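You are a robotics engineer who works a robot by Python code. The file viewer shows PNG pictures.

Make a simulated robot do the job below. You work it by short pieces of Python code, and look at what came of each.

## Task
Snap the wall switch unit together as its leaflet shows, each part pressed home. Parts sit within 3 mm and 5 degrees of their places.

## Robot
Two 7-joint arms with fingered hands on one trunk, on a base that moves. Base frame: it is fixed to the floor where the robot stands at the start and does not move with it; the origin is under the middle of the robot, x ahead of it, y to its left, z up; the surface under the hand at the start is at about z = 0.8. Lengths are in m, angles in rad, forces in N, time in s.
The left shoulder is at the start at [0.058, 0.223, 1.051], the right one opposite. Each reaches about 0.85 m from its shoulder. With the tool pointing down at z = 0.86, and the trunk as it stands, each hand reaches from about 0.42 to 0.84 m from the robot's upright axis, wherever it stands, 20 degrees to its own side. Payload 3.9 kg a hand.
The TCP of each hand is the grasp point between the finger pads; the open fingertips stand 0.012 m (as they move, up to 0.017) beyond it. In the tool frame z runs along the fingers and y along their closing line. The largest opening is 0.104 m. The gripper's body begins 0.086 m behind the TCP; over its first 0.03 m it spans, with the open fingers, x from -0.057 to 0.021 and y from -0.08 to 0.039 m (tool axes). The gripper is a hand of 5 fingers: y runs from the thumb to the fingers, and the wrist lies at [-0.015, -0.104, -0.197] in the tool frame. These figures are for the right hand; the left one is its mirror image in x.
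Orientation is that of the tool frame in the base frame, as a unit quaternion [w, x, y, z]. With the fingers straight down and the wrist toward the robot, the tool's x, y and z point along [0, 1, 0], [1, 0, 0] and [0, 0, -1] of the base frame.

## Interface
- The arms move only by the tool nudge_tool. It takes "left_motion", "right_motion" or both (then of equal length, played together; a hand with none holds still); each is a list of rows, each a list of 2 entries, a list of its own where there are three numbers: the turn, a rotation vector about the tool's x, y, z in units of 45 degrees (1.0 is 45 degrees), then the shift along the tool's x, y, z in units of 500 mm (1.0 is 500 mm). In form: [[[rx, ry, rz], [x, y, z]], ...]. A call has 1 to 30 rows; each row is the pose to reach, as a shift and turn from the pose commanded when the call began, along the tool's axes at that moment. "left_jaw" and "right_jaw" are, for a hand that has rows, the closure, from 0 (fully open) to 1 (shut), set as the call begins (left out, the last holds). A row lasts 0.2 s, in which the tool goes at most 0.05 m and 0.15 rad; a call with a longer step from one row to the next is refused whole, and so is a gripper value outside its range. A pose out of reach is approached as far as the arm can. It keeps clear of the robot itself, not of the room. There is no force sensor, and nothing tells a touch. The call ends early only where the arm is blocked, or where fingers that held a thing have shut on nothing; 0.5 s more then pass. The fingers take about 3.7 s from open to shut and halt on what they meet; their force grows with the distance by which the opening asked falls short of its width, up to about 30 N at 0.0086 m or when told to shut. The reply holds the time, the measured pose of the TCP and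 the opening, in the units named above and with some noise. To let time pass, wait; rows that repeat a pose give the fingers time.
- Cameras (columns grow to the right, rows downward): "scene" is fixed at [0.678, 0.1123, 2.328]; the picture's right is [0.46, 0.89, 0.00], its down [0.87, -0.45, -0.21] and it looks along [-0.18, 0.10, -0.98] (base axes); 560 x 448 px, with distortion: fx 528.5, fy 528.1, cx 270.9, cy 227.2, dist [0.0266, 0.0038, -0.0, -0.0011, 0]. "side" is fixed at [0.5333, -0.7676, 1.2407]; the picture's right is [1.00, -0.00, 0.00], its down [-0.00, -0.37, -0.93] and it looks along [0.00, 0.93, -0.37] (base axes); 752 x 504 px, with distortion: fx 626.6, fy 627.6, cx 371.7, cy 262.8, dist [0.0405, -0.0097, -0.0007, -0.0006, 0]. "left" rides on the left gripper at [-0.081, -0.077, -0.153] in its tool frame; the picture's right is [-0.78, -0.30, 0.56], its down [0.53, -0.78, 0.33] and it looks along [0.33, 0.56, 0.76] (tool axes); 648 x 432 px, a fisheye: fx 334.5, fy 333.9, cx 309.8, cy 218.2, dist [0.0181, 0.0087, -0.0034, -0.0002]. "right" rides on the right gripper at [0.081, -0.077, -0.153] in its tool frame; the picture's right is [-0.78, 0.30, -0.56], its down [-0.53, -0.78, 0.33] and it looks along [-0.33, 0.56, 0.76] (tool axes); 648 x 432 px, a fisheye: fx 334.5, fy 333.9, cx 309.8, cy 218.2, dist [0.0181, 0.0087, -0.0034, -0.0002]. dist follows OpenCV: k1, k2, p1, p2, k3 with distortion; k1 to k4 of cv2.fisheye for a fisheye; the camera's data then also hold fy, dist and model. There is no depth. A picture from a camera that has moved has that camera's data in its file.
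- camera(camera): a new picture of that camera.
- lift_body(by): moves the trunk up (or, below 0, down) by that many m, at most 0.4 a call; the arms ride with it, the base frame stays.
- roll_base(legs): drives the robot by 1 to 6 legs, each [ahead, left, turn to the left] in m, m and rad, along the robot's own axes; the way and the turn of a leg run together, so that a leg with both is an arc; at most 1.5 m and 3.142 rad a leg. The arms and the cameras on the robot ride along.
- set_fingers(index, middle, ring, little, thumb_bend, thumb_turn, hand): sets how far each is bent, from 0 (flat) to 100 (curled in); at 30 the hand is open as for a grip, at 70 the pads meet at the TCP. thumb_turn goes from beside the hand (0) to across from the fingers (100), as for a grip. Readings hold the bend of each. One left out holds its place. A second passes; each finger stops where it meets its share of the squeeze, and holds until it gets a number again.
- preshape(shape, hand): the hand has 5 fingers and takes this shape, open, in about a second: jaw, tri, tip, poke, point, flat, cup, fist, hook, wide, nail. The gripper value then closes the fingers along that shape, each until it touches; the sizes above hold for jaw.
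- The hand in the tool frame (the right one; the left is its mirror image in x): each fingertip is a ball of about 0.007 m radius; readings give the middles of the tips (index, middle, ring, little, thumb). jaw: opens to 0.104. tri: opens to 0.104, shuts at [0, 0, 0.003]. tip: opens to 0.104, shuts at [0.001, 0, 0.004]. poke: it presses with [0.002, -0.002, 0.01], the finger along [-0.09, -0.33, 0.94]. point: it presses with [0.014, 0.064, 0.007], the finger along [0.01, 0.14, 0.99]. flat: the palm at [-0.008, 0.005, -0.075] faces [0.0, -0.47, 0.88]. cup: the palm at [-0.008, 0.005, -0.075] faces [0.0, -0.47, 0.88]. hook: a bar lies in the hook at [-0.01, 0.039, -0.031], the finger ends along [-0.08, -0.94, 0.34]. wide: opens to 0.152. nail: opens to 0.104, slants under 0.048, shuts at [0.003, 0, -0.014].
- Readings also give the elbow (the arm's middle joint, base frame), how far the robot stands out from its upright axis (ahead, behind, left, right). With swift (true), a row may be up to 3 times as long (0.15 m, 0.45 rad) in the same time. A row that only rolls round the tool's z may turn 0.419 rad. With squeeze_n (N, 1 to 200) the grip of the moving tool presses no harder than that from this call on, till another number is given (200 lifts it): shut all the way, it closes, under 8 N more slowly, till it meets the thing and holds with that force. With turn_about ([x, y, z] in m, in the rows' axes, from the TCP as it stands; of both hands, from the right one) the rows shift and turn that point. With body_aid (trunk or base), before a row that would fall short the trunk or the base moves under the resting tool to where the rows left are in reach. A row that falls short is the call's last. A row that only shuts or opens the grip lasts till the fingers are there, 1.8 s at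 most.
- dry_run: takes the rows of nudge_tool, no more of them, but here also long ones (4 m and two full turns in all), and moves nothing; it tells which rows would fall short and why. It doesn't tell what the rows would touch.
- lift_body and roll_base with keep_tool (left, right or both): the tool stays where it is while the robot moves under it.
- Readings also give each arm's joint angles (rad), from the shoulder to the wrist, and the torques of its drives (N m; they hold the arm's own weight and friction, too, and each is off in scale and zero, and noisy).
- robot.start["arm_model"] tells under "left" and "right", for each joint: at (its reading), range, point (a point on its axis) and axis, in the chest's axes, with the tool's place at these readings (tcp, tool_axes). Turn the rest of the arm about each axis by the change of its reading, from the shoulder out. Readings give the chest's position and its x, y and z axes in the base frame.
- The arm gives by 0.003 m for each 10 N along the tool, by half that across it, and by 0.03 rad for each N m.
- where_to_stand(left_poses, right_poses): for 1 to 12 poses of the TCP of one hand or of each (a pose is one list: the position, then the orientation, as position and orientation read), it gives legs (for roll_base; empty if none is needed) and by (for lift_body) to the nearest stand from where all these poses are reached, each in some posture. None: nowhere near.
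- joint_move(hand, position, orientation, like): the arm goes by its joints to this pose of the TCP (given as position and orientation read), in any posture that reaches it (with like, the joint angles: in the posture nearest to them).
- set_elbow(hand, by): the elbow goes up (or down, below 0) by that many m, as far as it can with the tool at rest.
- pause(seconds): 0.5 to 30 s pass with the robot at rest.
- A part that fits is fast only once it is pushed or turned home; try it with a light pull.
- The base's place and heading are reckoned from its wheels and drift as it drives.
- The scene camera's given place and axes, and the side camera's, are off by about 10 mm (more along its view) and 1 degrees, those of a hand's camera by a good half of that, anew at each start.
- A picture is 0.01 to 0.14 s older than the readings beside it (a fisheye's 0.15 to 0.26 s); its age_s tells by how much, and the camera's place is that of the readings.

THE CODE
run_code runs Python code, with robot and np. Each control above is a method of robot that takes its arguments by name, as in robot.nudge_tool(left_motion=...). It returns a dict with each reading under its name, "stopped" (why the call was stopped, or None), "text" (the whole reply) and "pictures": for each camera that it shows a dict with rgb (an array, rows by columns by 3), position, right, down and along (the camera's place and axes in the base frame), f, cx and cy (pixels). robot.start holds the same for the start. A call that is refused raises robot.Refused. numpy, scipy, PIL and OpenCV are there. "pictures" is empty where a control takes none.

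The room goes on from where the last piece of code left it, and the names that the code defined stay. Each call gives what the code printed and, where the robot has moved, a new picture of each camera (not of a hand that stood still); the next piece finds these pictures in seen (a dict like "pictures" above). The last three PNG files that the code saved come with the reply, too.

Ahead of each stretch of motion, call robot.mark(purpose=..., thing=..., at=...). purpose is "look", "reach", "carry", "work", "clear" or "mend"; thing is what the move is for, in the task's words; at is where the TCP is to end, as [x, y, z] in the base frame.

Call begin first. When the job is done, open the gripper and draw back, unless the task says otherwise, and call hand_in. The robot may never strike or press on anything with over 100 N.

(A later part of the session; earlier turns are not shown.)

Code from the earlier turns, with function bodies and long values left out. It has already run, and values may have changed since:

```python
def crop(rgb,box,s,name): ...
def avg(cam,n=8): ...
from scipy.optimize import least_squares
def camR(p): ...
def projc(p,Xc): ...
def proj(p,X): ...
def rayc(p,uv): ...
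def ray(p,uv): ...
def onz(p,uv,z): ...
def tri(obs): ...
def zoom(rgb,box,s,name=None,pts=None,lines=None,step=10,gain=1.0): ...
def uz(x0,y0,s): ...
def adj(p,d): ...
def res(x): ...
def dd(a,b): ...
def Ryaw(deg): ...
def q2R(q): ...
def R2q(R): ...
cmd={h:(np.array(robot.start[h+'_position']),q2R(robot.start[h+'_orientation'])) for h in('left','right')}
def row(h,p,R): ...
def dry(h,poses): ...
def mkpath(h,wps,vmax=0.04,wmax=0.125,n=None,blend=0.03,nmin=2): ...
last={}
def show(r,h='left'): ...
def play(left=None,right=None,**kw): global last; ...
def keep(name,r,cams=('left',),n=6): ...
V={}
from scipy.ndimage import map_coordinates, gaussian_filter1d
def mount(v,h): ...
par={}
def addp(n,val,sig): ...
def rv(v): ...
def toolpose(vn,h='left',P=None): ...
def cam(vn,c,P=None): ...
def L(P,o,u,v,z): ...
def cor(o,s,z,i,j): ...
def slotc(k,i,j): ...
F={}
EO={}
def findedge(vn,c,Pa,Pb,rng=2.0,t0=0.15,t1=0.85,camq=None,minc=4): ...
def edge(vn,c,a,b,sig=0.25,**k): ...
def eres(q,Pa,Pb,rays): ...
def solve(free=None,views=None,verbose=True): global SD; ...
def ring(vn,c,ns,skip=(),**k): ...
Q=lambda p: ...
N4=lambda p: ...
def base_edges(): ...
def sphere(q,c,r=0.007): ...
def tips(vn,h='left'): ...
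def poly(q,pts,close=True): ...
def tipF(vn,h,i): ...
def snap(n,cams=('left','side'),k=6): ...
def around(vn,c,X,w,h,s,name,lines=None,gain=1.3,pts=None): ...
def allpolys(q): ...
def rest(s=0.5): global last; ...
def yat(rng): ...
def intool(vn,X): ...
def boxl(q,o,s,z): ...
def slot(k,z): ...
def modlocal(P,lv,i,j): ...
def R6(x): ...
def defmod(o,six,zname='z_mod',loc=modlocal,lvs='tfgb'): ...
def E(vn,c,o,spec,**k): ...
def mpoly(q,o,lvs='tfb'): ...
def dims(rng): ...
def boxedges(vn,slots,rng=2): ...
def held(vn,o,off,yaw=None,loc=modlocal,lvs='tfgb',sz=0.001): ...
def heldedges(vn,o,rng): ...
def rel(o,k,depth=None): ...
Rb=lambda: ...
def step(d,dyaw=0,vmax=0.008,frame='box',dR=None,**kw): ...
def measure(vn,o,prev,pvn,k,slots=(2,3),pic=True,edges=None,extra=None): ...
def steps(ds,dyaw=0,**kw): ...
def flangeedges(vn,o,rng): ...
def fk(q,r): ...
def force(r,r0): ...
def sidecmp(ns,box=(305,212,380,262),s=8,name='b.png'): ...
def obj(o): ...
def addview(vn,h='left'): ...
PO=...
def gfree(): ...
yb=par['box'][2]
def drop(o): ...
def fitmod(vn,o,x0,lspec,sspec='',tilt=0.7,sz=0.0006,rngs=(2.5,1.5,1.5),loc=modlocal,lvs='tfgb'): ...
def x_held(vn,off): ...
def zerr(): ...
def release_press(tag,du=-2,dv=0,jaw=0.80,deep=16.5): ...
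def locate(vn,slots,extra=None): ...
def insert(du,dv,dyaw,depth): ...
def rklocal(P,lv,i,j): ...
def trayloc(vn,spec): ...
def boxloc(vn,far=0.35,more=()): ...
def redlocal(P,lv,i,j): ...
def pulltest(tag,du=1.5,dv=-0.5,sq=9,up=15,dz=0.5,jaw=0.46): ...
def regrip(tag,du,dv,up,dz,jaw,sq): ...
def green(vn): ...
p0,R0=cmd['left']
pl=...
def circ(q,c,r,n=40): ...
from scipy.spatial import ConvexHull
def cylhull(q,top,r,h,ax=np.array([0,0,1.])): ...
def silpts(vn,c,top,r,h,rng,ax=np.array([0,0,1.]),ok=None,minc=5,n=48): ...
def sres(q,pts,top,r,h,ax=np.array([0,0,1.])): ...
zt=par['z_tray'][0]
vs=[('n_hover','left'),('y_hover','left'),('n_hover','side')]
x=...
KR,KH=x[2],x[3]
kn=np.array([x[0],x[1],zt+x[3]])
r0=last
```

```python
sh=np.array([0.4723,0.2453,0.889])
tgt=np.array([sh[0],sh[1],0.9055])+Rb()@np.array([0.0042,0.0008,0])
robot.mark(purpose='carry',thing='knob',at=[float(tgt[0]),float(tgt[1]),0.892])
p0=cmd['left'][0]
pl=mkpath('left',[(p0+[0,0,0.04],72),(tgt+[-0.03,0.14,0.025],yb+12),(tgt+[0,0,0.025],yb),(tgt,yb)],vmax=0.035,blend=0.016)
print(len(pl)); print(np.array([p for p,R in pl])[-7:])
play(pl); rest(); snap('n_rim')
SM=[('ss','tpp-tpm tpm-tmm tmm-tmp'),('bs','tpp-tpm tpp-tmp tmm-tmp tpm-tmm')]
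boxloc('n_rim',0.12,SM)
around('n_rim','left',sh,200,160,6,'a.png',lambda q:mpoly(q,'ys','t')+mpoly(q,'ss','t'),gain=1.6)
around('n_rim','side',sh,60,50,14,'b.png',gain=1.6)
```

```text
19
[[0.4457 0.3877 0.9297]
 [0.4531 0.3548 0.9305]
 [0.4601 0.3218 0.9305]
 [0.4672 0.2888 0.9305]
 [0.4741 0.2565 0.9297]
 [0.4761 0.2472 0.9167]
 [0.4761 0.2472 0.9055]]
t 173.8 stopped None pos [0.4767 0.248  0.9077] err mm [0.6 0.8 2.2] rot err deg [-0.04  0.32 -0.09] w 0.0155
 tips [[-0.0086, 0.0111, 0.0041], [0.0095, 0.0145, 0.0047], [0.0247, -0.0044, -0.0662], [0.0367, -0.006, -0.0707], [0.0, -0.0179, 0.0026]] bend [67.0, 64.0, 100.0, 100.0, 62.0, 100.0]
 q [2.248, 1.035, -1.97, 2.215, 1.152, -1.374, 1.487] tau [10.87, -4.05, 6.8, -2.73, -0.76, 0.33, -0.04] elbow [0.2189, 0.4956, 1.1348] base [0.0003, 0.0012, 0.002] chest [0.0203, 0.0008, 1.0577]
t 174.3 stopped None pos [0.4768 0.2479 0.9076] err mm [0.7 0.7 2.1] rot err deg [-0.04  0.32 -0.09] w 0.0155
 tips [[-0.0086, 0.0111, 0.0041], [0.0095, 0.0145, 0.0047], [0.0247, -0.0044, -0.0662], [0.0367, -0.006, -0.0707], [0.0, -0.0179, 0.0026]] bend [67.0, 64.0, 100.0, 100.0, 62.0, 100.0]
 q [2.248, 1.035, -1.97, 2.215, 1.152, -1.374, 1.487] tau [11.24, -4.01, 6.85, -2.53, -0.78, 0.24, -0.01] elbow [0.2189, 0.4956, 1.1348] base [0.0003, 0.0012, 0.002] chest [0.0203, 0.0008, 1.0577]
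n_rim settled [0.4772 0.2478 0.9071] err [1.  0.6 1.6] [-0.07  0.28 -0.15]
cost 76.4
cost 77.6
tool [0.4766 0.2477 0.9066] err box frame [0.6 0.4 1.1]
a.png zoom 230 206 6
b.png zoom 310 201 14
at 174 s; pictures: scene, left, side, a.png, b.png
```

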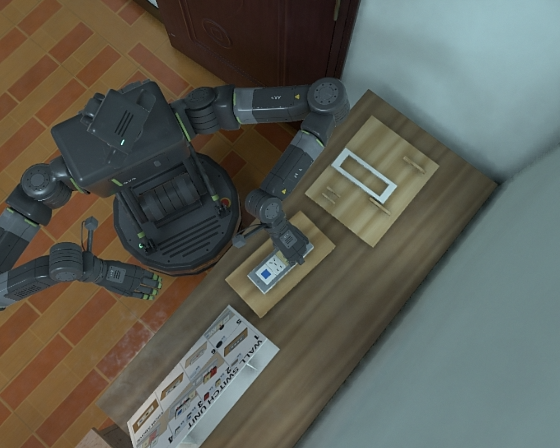

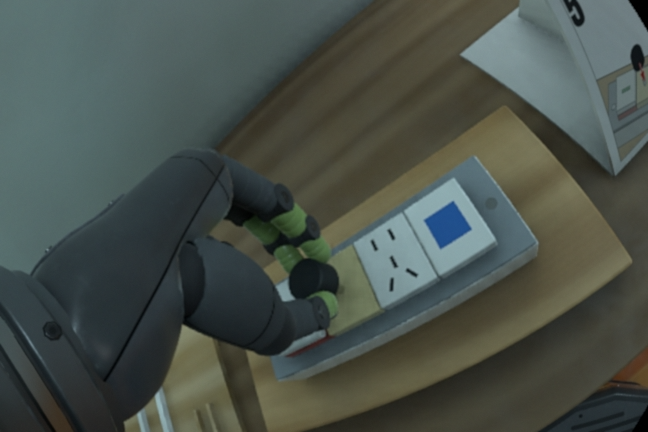

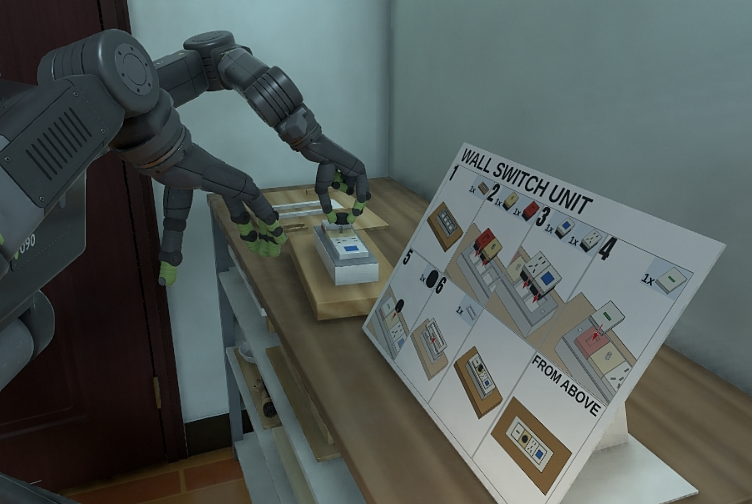

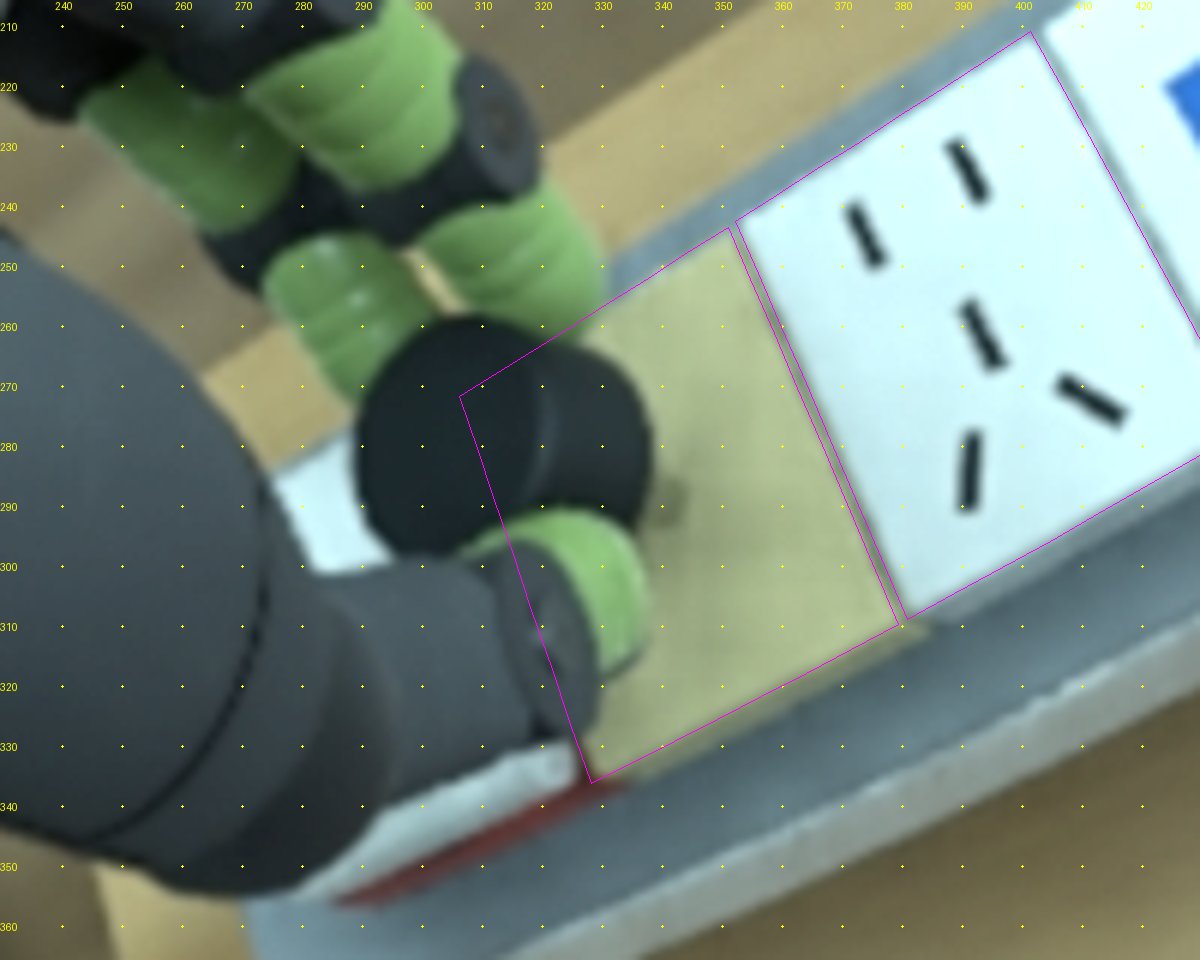

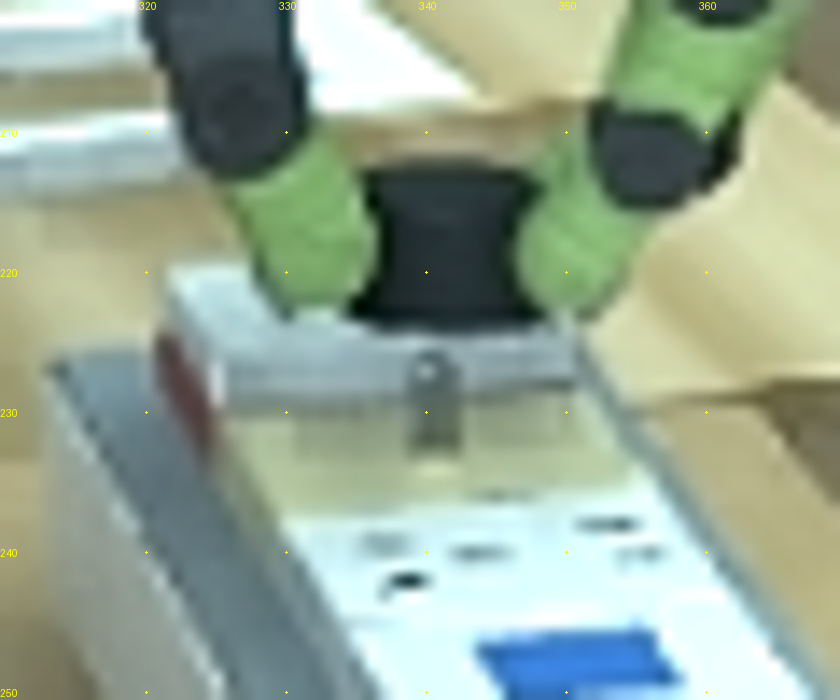

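```python
def fitknob(vn,off0,tilt=0.03):
    p,R=toolpose(vn); x=np.r_[p+R@np.array(off0),0,0]; z0=x[2]
    okl=lambda u,o,i: i.mean()<45 and not(u[1]>289 and u[0]>296) 
    oks=lambda u,o,i: i.mean()<45 and not(o[1]>o[0]*1.08 and o[1]>o[2]*1.25)
    AX=lambda x:Rb()@np.array([x[3],x[4],1])/np.linalg.norm([x[3],x[4],1])
    for rng in(3,1.5,1.5):
        D_=[(cam(vn,'left'),silpts(vn,'left',x[:3],KR,KH,rng,AX(x),okl,minc=4)),(cam(vn,'side'),silpts(vn,'side',x[:3],KR,KH,min(rng,1.5),AX(x),oks,n=24))]
        s=least_squares(lambda x:np.concatenate([sres(q,p,x[:3],KR,KH,AX(x)) for q,p in D_ if len(p)]+[x[3:]/tilt*0.5,[(x[2]-z0)/0.002*0.5]]),x,x_scale=[1e-3]*3+[.02]*2,loss='soft_l1',f_scale=0.4); x=s.x
    ax=AX(x); b=x[:3]-KH*ax
    print('n',[len(p) for q,p in D_],'rms',np.std(s.fun).round(2),'in tool',(intool(vn,x[:3])*1000).round(1),'top rel shaft',(Rb().T@(x[:3]-sh)*1000).round(1),'bottom rel',(Rb().T@(b-sh)*1000).round(1),'lean',np.degrees(x[3:]).round(1))
    around(vn,'left',b,100,90,8,'a.png',lambda q:[cylhull(q,x[:3],KR,KH,ax)[0],circ(q,sh,.003),circ(q,sh-[0,0,.0123],.003)],gain=2,pts=D_[0][1])
    around(vn,'side',b,40,30,18,'b.png',lambda q:[cylhull(q,x[:3],KR,KH,ax)[0],circ(q,sh,.003),circ(q,sh-[0,0,.0123],.003)],gain=1.6,pts=D_[1][1])
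    return x
xk=fitknob('n_rim',[-0.001,-0.0035,-0.0015])
```

```text
n [33, 14] rms 0.27 in tool [ 1.6 -2.9 -3.2] top rel shaft [ 1.9  2.8 20.8] bottom rel [2.  2.3 6. ] lean [-0.3  1.7]
a.png zoom 270 238 8
b.png zoom 321 207 18
at 174 s; pictures: a.png, b.png
```

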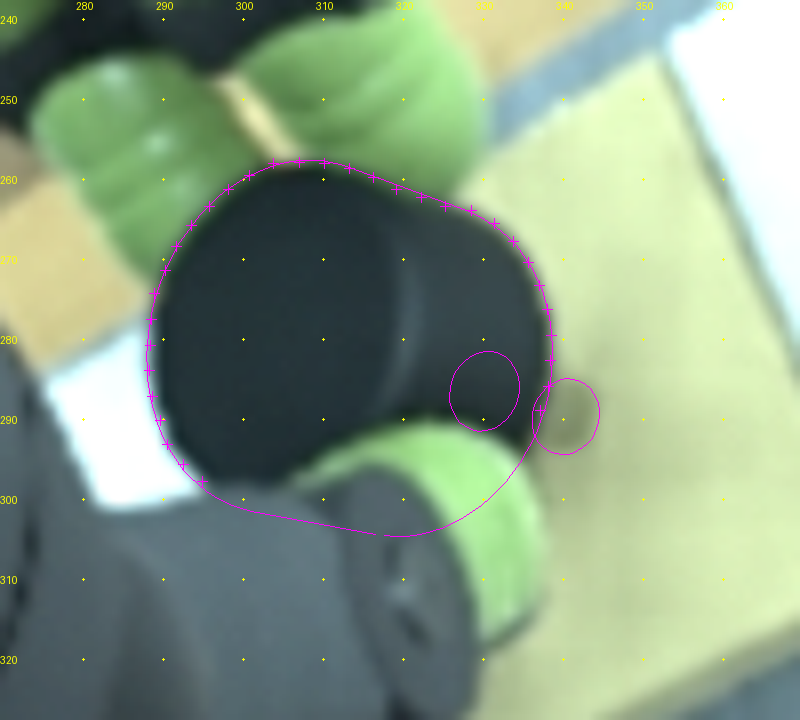

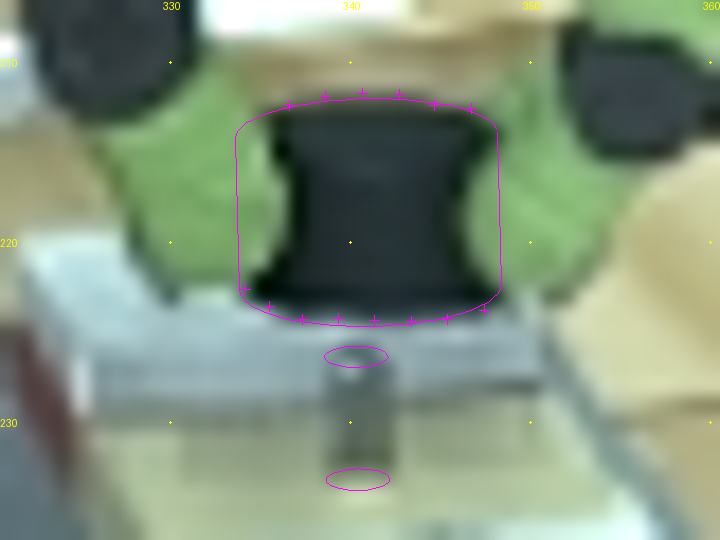

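```python
steps([[-1.2,-1.4,-1.5],[-1.8,-2.1,-3.2],[-1.8,-2.1,-3.8]]); rest(); snap('n_rim2'); boxloc('n_rim2',0.12,SM)
xk=fitknob('n_rim2',[0.0014,-0.003,-0.0028])
```

```text
t 175.1 stopped None pos [0.475  0.2453 0.9038] err mm [0.  0.6 2.1] rot err deg [-0.04  0.32  0.07] w 0.0155
 tips [[-0.0086, 0.0111, 0.0041], [0.0095, 0.0145, 0.0047], [0.0247, -0.0044, -0.0662], [0.0367, -0.006, -0.0707], [0.0, -0.0179, 0.0026]] bend [67.0, 64.0, 100.0, 100.0, 62.0, 100.0]
 q [2.239, 1.033, -1.972, 2.225, 1.14, -1.374, 1.501] tau [10.93, -3.12, 6.67, -2.2, -0.87, 0.27, 0.01] elbow [0.2236, 0.4946, 1.131] base [0.0003, 0.0012, 0.002] chest [0.0204, 0.0008, 1.0577]
t 175.6 stopped None pos [0.4749 0.2453 0.9037] err mm [-0.1  0.6  2. ] rot err deg [-0.04  0.32 -0.09] w 0.0155
 tips [[-0.0086, 0.0111, 0.0041], [0.0095, 0.0145, 0.0047], [0.0247, -0.0044, -0.0662], [0.0367, -0.006, -0.0707], [0.0, -0.0179, 0.0026]] bend [67.0, 64.0, 100.0, 100.0, 62.0, 100.0]
 q [2.239, 1.033, -1.972, 2.225, 1.141, -1.374, 1.501] tau [11.27, -3.17, 6.84, -2.49, -0.75, 0.2, -0.03] elbow [0.2236, 0.4946, 1.131] base [0.0003, 0.0012, 0.002] chest [0.0203, 0.0008, 1.0577]
n_rim2 settled [0.4756 0.2451 0.9035] err [0.6 0.4 1.8] [-0.06  0.3  -0.12]
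cost 30.1
cost 78.9
tool [0.4745 0.2457 0.9028] err box frame [-0.2  1.1  1.1]
n [33, 14] rms 0.26 in tool [ 1.7 -2.8 -3.3] top rel shaft [-0.7  1.5 17.1] bottom rel [-0.7  0.8  2.3] lean [-0.   2.5]
a.png zoom 270 238 8
b.png zoom 319 209 18
at 176 s; pictures: scene, left, side, a.png, b.png
```

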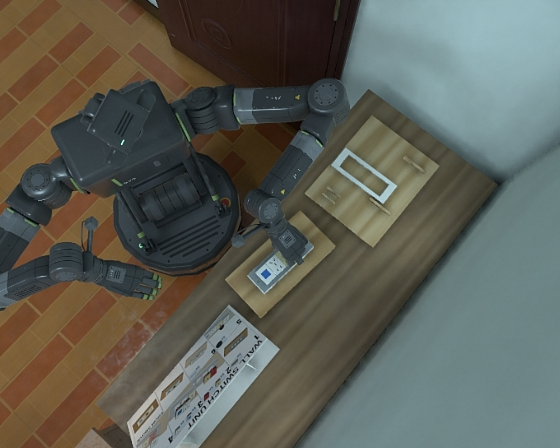

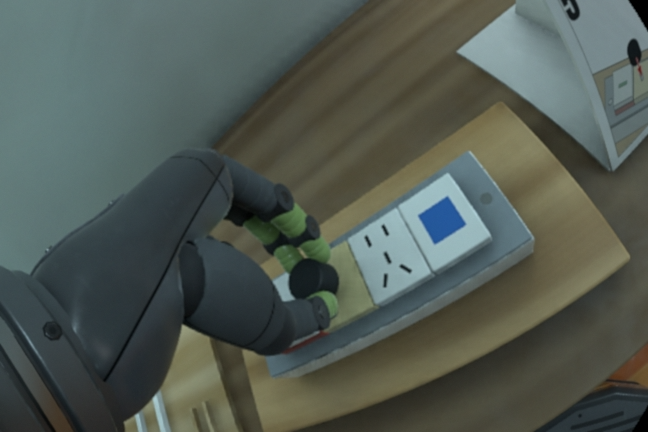

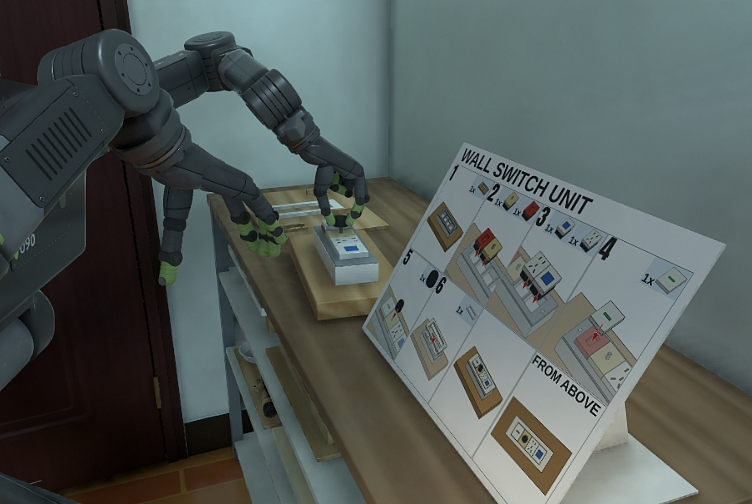

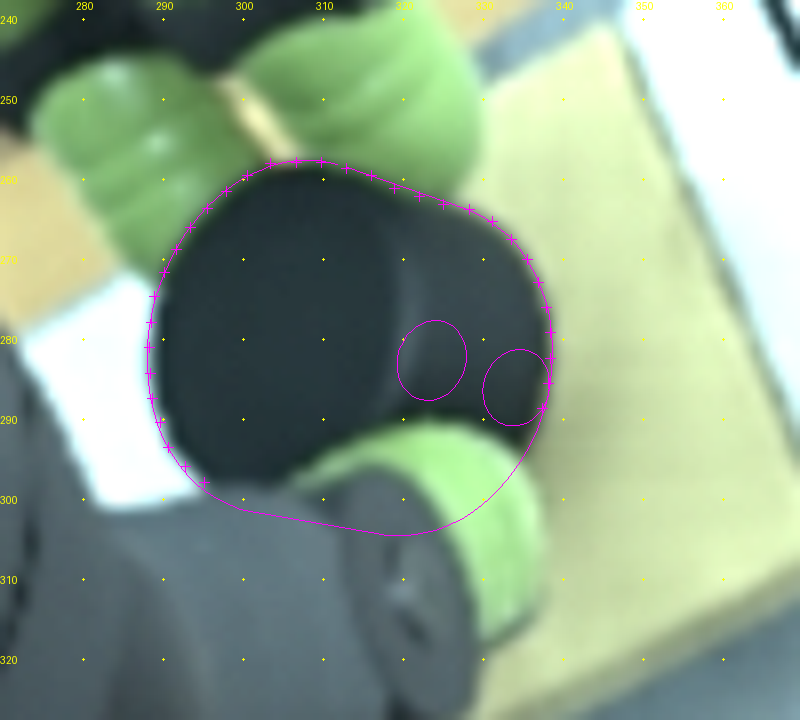

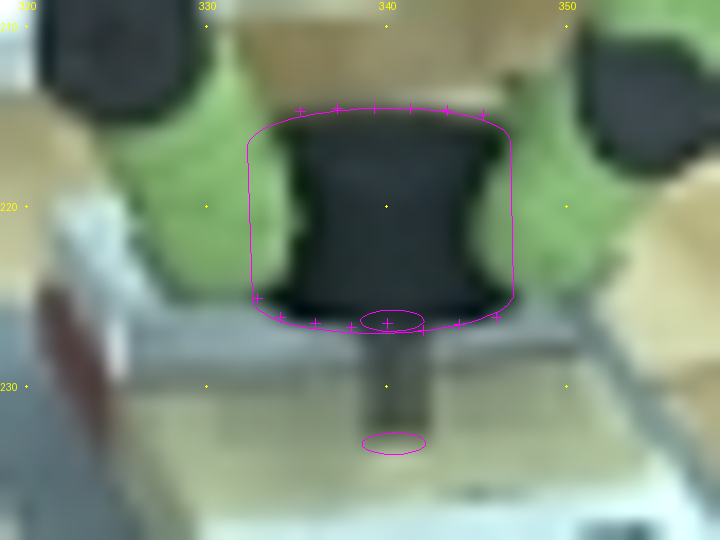

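```python
robot.mark(purpose='work',thing='knob',at=[0.475,0.245,0.89])
r0=last
steps([[0.9,-0.6,-0.5],[0.9,-0.6,-1.5],[0.9,-0.6,-3.2],[0.9,-0.6,-5],[0.9,-0.6,-6.5]]); f=force(last,r0); print(f,zerr())
if f[2]<3 and zerr()<4:
    steps([[0,0,-2.5],[0,0,-5],[0,0,-6]]); print(force(last,r0),zerr())
rest(); snap('n_in'); boxloc('n_in',0.12,SM)
xk=fitknob('n_in',[0.0014,-0.003,-0.0028])
```

```text
t 176.9 stopped None pos [0.4762 0.2458 0.9004] err mm [0.2 1.5 5.2] rot err deg [-0.36  0.28 -0.25] w 0.0162
 tips [[-0.009, 0.011, 0.0021], [0.0095, 0.0145, 0.0047], [0.0247, -0.0044, -0.0662], [0.0367, -0.006, -0.0707], [0.0, -0.0179, 0.0026]] bend [68.0, 64.0, 100.0, 100.0, 62.0, 100.0]
 q [2.227, 1.031, -1.972, 2.224, 1.126, -1.368, 1.51] tau [7.73, -4.16, 4.36, -1.44, 0.17, 0.38, -0.05] elbow [0.2217, 0.4958, 1.1304] base [0.0003, 0.0012, 0.002] chest [0.0175, 0.0005, 1.0575]
[-0.0796  1.7719  8.1725] 5.199999999999982
t 177.4 stopped None pos [0.4762 0.2456 0.9004] err mm [0.2 1.3 5.2] rot err deg [-0.36  0.28 -0.25] w 0.0162
 tips [[-0.009, 0.011, 0.0021], [0.0095, 0.0145, 0.0047], [0.0247, -0.0044, -0.0662], [0.0367, -0.006, -0.0707], [0.0006, -0.0174, 0.0029]] bend [68.0, 64.0, 100.0, 100.0, 62.0, 100.0]
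 q [2.227, 1.031, -1.972, 2.224, 1.127, -1.37, 1.51] tau [8.46, -4.18, 4.68, -1.41, 0.04, 0.36, 0.01] elbow [0.2238, 0.4957, 1.1317] base [0.0003, 0.0012, 0.002] chest [0.0177, 0.0006, 1.0573]
n_in settled [0.4767 0.2452 0.9001] err [0.7 0.9 4.9] [-0.33  0.24 -0.2 ]
cost 179.4
cost 187.1
tool [0.4774 0.2458 0.8973] err box frame [1.7 1.1 2.1]
n [34, 1] rms 0.4 in tool [ 2.8 -2.2 -3.1] top rel shaft [ 2.8  2.  11.4] bottom rel [ 3.1  1.3 -3.4] lean [-1.2  2.5]
a.png zoom 268 238 8
b.png zoom 321 212 18
at 177 s; pictures: scene, left, side, a.png, b.png
```

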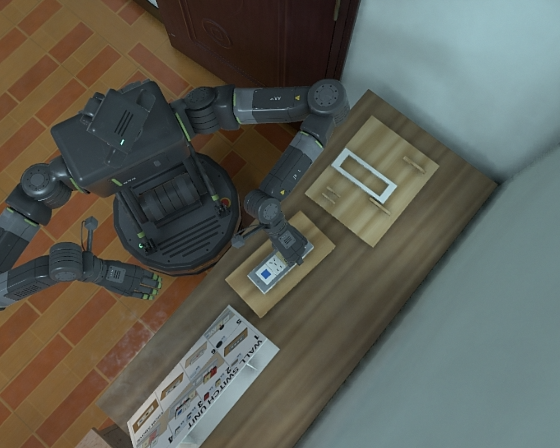

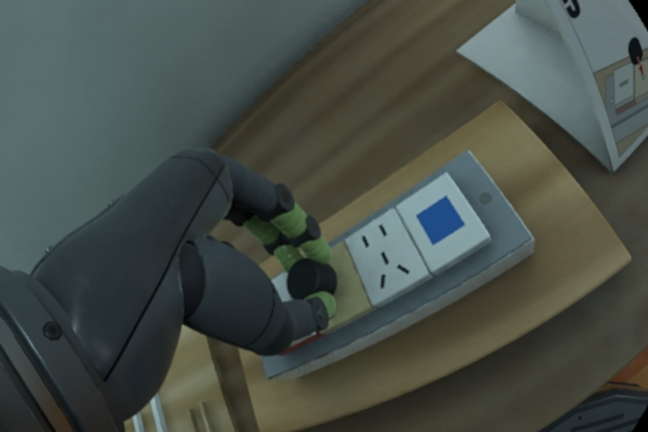

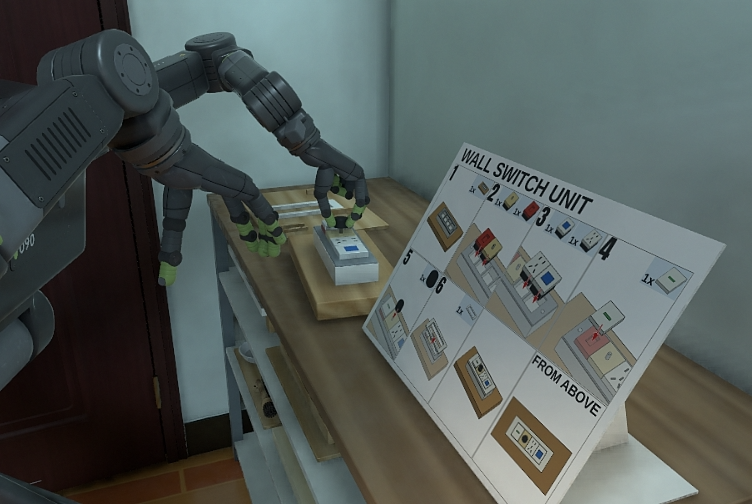

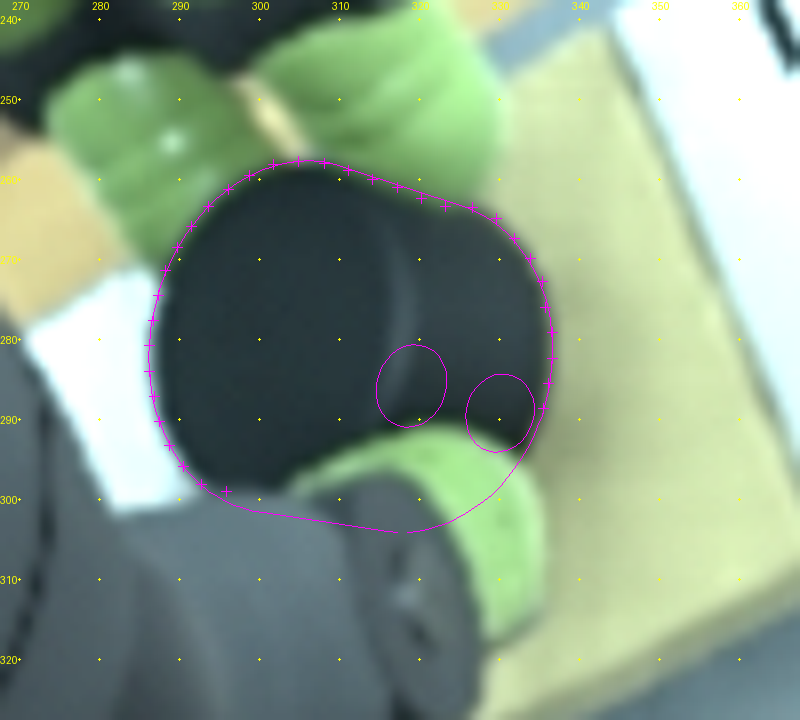

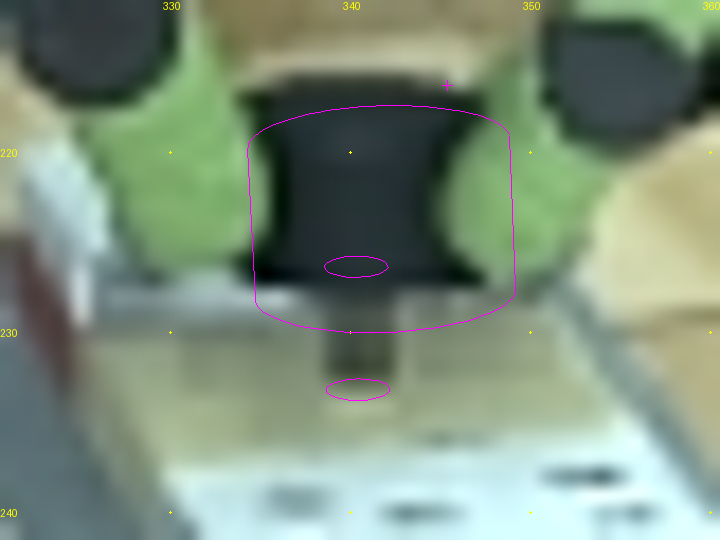

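```python
def reloc(vn,far,more,rngs=(2,1.5,1.2)):
    addview(vn)
    for k in list(EO):
        if k[0]==vn: EO.pop(k)
    for rng in rngs:
        edge(vn,'left','boxFR','boxFL',t0=.02,t1=far,rng=rng); edge(vn,'left','bdFR','bdNR',rng=rng); edge(vn,'left','bdFR','bdFL',t0=.03,t1=.4,rng=rng)
        for o,sp in more: E(vn,'left',o,sp,rng=rng)
        solve(free=['v_'+vn+'left'],views=[vn],verbose=False)
    p,R=toolpose(vn); print(vn,'tool',p,'err box frame',(Rb().T@(p-cmd['left'][0])*1000).round(1))
# socket slots and blue patch as point marks, measured on the module plane in earlier views
def blob(vn,u,r=7,dark=True):
    img=V[vn]['left']['f32'][...,0]
    for it in range(3):
        x0,y0=int(round(u[0])),int(round(u[1])); a=img[y0-r:y0+r+1,x0-r:x0+r+1]; yy,xx=np.mgrid[y0-r:y0+r+1,x0-r:x0+r+1]
        bg=np.percentile(a,70); w=np.clip(bg*0.8-a,0,None)*((xx-u[0])**2+(yy-u[1])**2<=(r+.5)**2); u=np.array([(w*xx).sum(),(w*yy).sum()])/w.sum()
    return u
z=uz(193,65,3); U=[blob('k_rim',z(*a)) for a in[(659,392),(715,353),(729,437),(793,467),(728,510)]]
M=onz(cam('k_rim','left'),U,0.8767); Ms=[M]
for vn in('k_rim2','k_in','n_rim','n_rim2'):
    q=cam(vn,'left'); Ms.append(onz(q,[blob(vn,u) for u in proj(q,M)],0.8767))
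for m in Ms: print(((m-slot(2,0.8767))@Rb()*1000)[:,:2].round(1).tolist())
M=np.mean(Ms,0)
for i in range(5): F['mk%d'%i]=(lambda i:lambda P:M[i])(i)
def marks(vn):
    global PO
    addview(vn); PO=[o for o in PO if not(o[0]==vn and o[2].startswith('mk'))]
    PO+=[(vn,'left','mk%d'%i,blob(vn,u),0.25) for i,u in enumerate(proj(cam(vn,'left'),M))]
    for k in list(EO):
        if k[0]==vn: EO.pop(k)
    solve(free=['v_'+vn+'left'],views=[vn],verbose=False)
    for rng in(2,1.2):
        edge(vn,'left','boxFR','boxFL',t0=.02,t1=.12,rng=rng); edge(vn,'left','bdFR','bdNR',rng=rng); edge(vn,'left','bdFR','bdFL',t0=.03,t1=.4,rng=rng)
        solve(free=['v_'+vn+'left'],views=[vn],verbose=False)
    print(vn,'tool',toolpose(vn)[0])
for vn in('n_rim','n_rim2','n_in'): marks(vn); fitknob(vn,[0.0014,-0.003,-0.003],tilt=0.06)
```

```text
[[14.4, 6.5], [14.5, -6.2], [-1.7, 0.1], [-13.3, -6.7], [-13.4, 7.0]]
[[14.4, 6.4], [14.3, -6.2], [-1.7, 0.1], [-13.4, -6.8], [-13.3, 7.0]]
[[14.1, 5.4], [14.2, -7.2], [-1.6, -1.0], [-13.1, -7.8], [-13.2, 5.9]]
[[14.1, 6.4], [14.1, -6.2], [-2.0, -0.0], [-13.2, -6.8], [-13.5, 6.9]]
[[14.2, 6.3], [14.3, -6.2], [-1.8, -0.0], [-13.2, -6.8], [-13.2, 6.8]]
cost 10.4
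cost 12.5
cost 12.5
n_rim tool [0.4768 0.2476 0.9066]
n [33, 14] rms 0.27 in tool [ 1.6 -2.9 -3.3] top rel shaft [ 2.1  2.6 20.9] bottom rel [2.1 2.1 6.1] lean [-0.1  2.1]
a.png zoom 270 238 8
b.png zoom 321 207 18
cost 13.3
cost 17.6
cost 17.6
n_rim2 tool [0.4745 0.2455 0.9029]
n [33, 14] rms 0.26 in tool [ 1.7 -2.8 -3.3] top rel shaft [-0.6  1.4 17.2] bottom rel [-0.7  0.6  2.4] lean [0.3 3. ]
a.png zoom 270 238 8
b.png zoom 319 209 18
cost 16.3
cost 19.4
cost 19.4
n_in tool [0.4753 0.2451 0.8997]
n [33, 14] rms 0.31 in tool [ 2.4 -2.8 -4.3] top rel shaft [ 0.   1.4 15. ] bottom rel [0.1 0.4 0.2] lean [-0.4  3.8]
a.png zoom 268 238 8
b.png zoom 320 211 18
at 177 s; pictures: a.png, b.png
```

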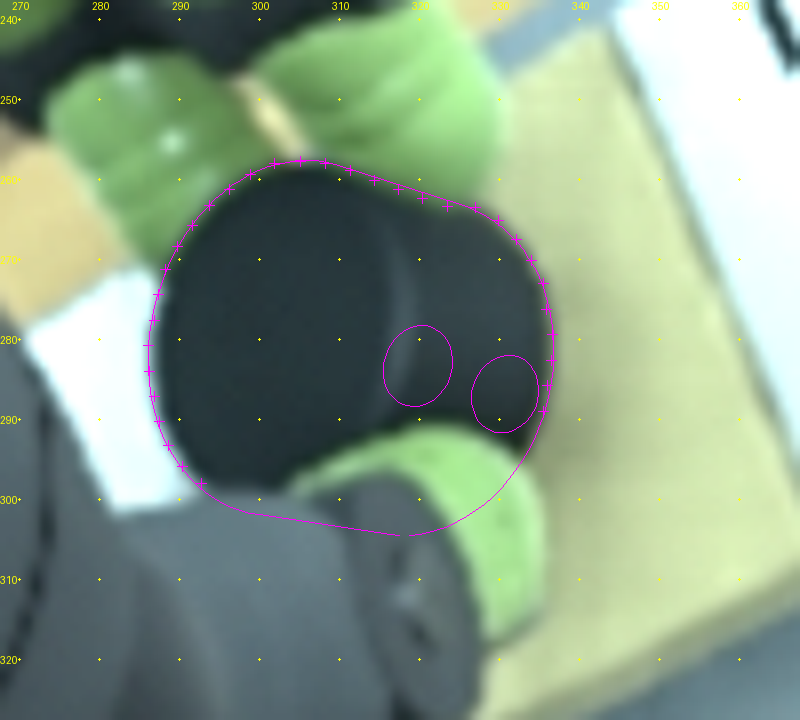

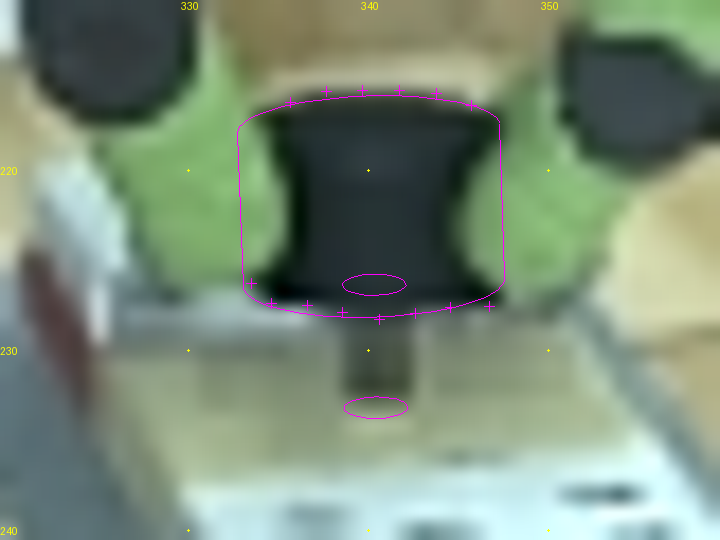

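```python
steps([[0,-0.3,2],[0,-0.7,2.8],[-0.1,-1.2,2.8],[-0.1,-1.3,2.2],[-0.1,-1.3,1],[-0.1,-1.3,0.5]]); f=force(last,r0); print(f,zerr())
rest(); print(force(last,r0)); snap('n_in2'); marks('n_in2'); xk=fitknob('n_in2',[0.002,-0.003,-0.004],tilt=0.06)
```

```text
t 179.1 stopped None pos [0.4755 0.2443 0.8967] err mm [-0.7  1.2  1. ] rot err deg [-0.11  0.23 -0.18] w 0.0162
 tips [[-0.0089, 0.0118, 0.0036], [0.0095, 0.0145, 0.0047], [0.0247, -0.0044, -0.0662], [0.0367, -0.006, -0.0707], [0.0002, -0.0188, 0.0026]] bend [67.0, 64.0, 100.0, 100.0, 62.0, 100.0]
 q [2.253, 1.021, -2.0, 2.229, 1.134, -1.361, 1.522] tau [11.55, -3.59, 7.14, -2.22, -0.71, 0.18, -0.04] elbow [0.2237, 0.4919, 1.1358] base [0.0003, 0.0012, 0.002] chest [0.0205, -0.0005, 1.0564]
[ 0.9191  0.227  -1.1209] 1.000000000000112
t 179.6 stopped None pos [0.4758 0.2443 0.8964] err mm [-0.4  1.2  0.7] rot err deg [-0.11  0.23 -0.18] w 0.0162
 tips [[-0.0089, 0.0118, 0.0036], [0.0095, 0.0145, 0.0047], [0.0247, -0.0044, -0.0662], [0.0367, -0.006, -0.0707], [0.0002, -0.0188, 0.0026]] bend [67.0, 65.0, 100.0, 100.0, 62.0, 100.0]
 q [2.251, 1.021, -1.998, 2.227, 1.133, -1.36, 1.522] tau [11.17, -3.2, 6.89, -2.29, -0.8, 0.29, -0.05] elbow [0.2237, 0.4919, 1.1358] base [0.0003, 0.0012, 0.002] chest [0.0203, -0.0004, 1.0565]
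[-0.1479  0.3396  0.0861]
n_in2 settled [0.4761 0.2438 0.8967] err [-0.1  0.7  1. ] [-0.1   0.25 -0.2 ]
cost 14.5
cost 16.8
cost 16.7
n_in2 tool [0.4752 0.2431 0.8965]
n [33, 12] rms 0.26 in tool [ 1.9 -3.  -3.8] top rel shaft [-0.8 -1.1 11.3] bottom rel [-0.6 -1.6 -3.5] lean [-0.6  1.7]
a.png zoom 269 238 8
b.png zoom 320 213 18
at 180 s; pictures: scene, left, side, a.png, b.png
```

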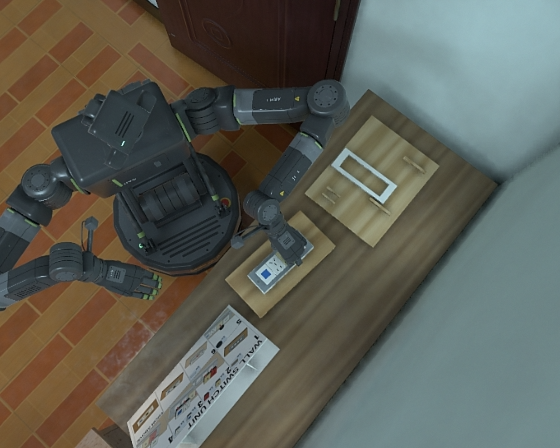

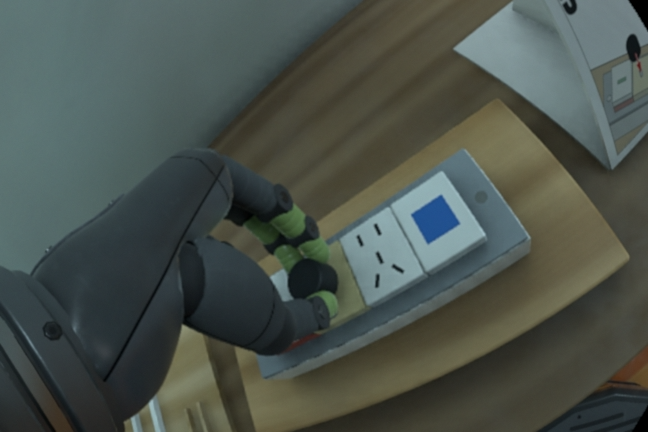

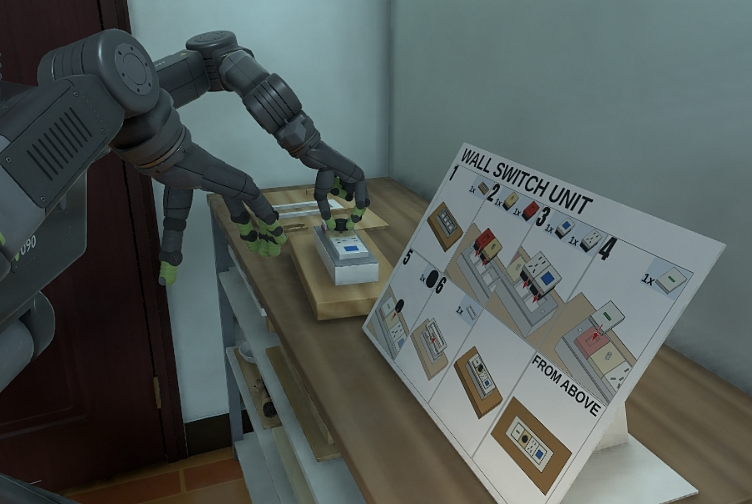

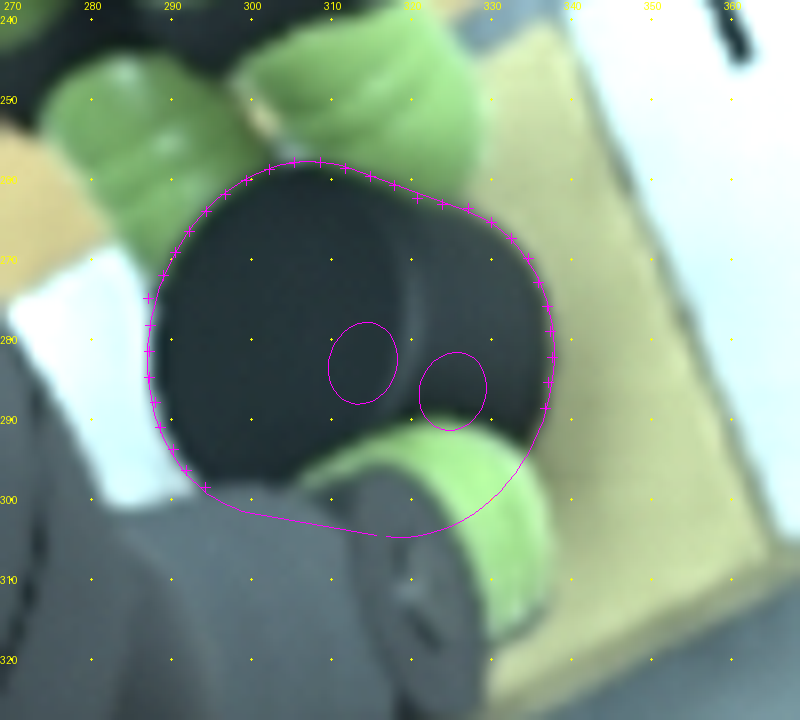

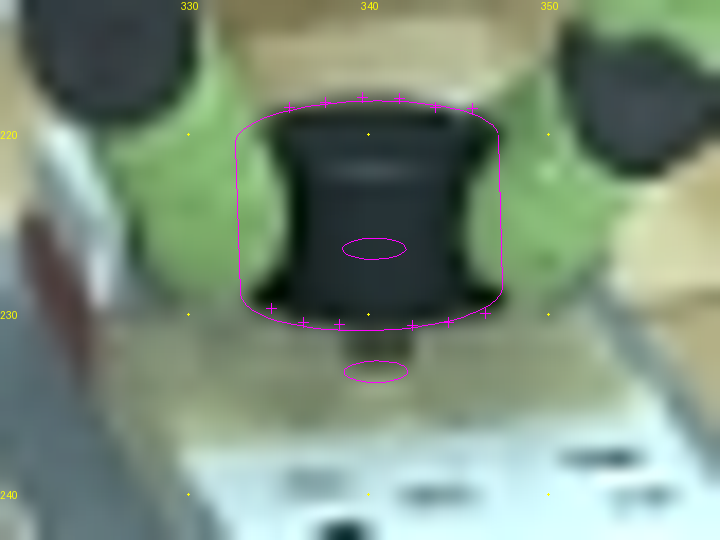

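```python
steps([[0,0.2,-2],[0,0.4,-4.5],[0,0.4,-6.5],[0,0.4,-7.5]]); rest(); print(force(last,r0),zerr()); snap('n_in3'); marks('n_in3'); xk=fitknob('n_in3',[0.002,-0.003,-0.004],tilt=0.06)
```

```text
t 180.9 stopped None pos [0.476  0.2439 0.8903] err mm [-0.1  0.5  2.1] rot err deg [-0.2   0.3  -0.02] w 0.0161
 tips [[-0.0089, 0.0118, 0.0036], [0.0095, 0.0145, 0.0047], [0.0247, -0.0044, -0.0662], [0.0367, -0.006, -0.0707], [-0.0004, -0.0181, 0.0026]] bend [67.0, 65.0, 100.0, 100.0, 62.0, 100.0]
 q [2.234, 1.023, -2.005, 2.232, 1.11, -1.353, 1.532] tau [10.8, -2.96, 5.98, -1.69, -0.47, -0.11, -0.02] elbow [0.2261, 0.4902, 1.132] base [0.0003, 0.0012, 0.002] chest [0.0203, -0.0007, 1.0565]
t 181.4 stopped None pos [0.4761 0.244  0.8904] err mm [-0.   0.6  2.2] rot err deg [-0.2   0.3  -0.02] w 0.016
 tips [[-0.0089, 0.0118, 0.0036], [0.0095, 0.0145, 0.0047], [0.0247, -0.0044, -0.0662], [0.0367, -0.006, -0.0707], [-0.0004, -0.0181, 0.0026]] bend [67.0, 65.0, 100.0, 100.0, 62.0, 100.0]
 q [2.234, 1.023, -2.005, 2.231, 1.11, -1.353, 1.532] tau [10.96, -2.88, 6.23, -2.35, -0.69, -0.17, -0.04] elbow [0.2261, 0.4902, 1.132] base [0.0003, 0.0012, 0.002] chest [0.0203, -0.0008, 1.0565]
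[ 0.753  -1.3418  0.5554] 2.1999999999999797
n_in3 settled [0.4763 0.2436 0.8903] err [0.2 0.2 2.1] [-0.14  0.31 -0.04]
cost 14.5
cost 18.8
cost 18.8
n_in3 tool [0.4753 0.2433 0.8897]
n [33, 13] rms 0.18 in tool [ 1.3 -3.2 -4. ] top rel shaft [-0.9 -1.4  4.7] bottom rel [ -0.5  -1.2 -10.1] lean [-1.8 -0.6]
a.png zoom 269 238 8
b.png zoom 320 217 18
at 181 s; pictures: scene, left, side, a.png, b.png
```

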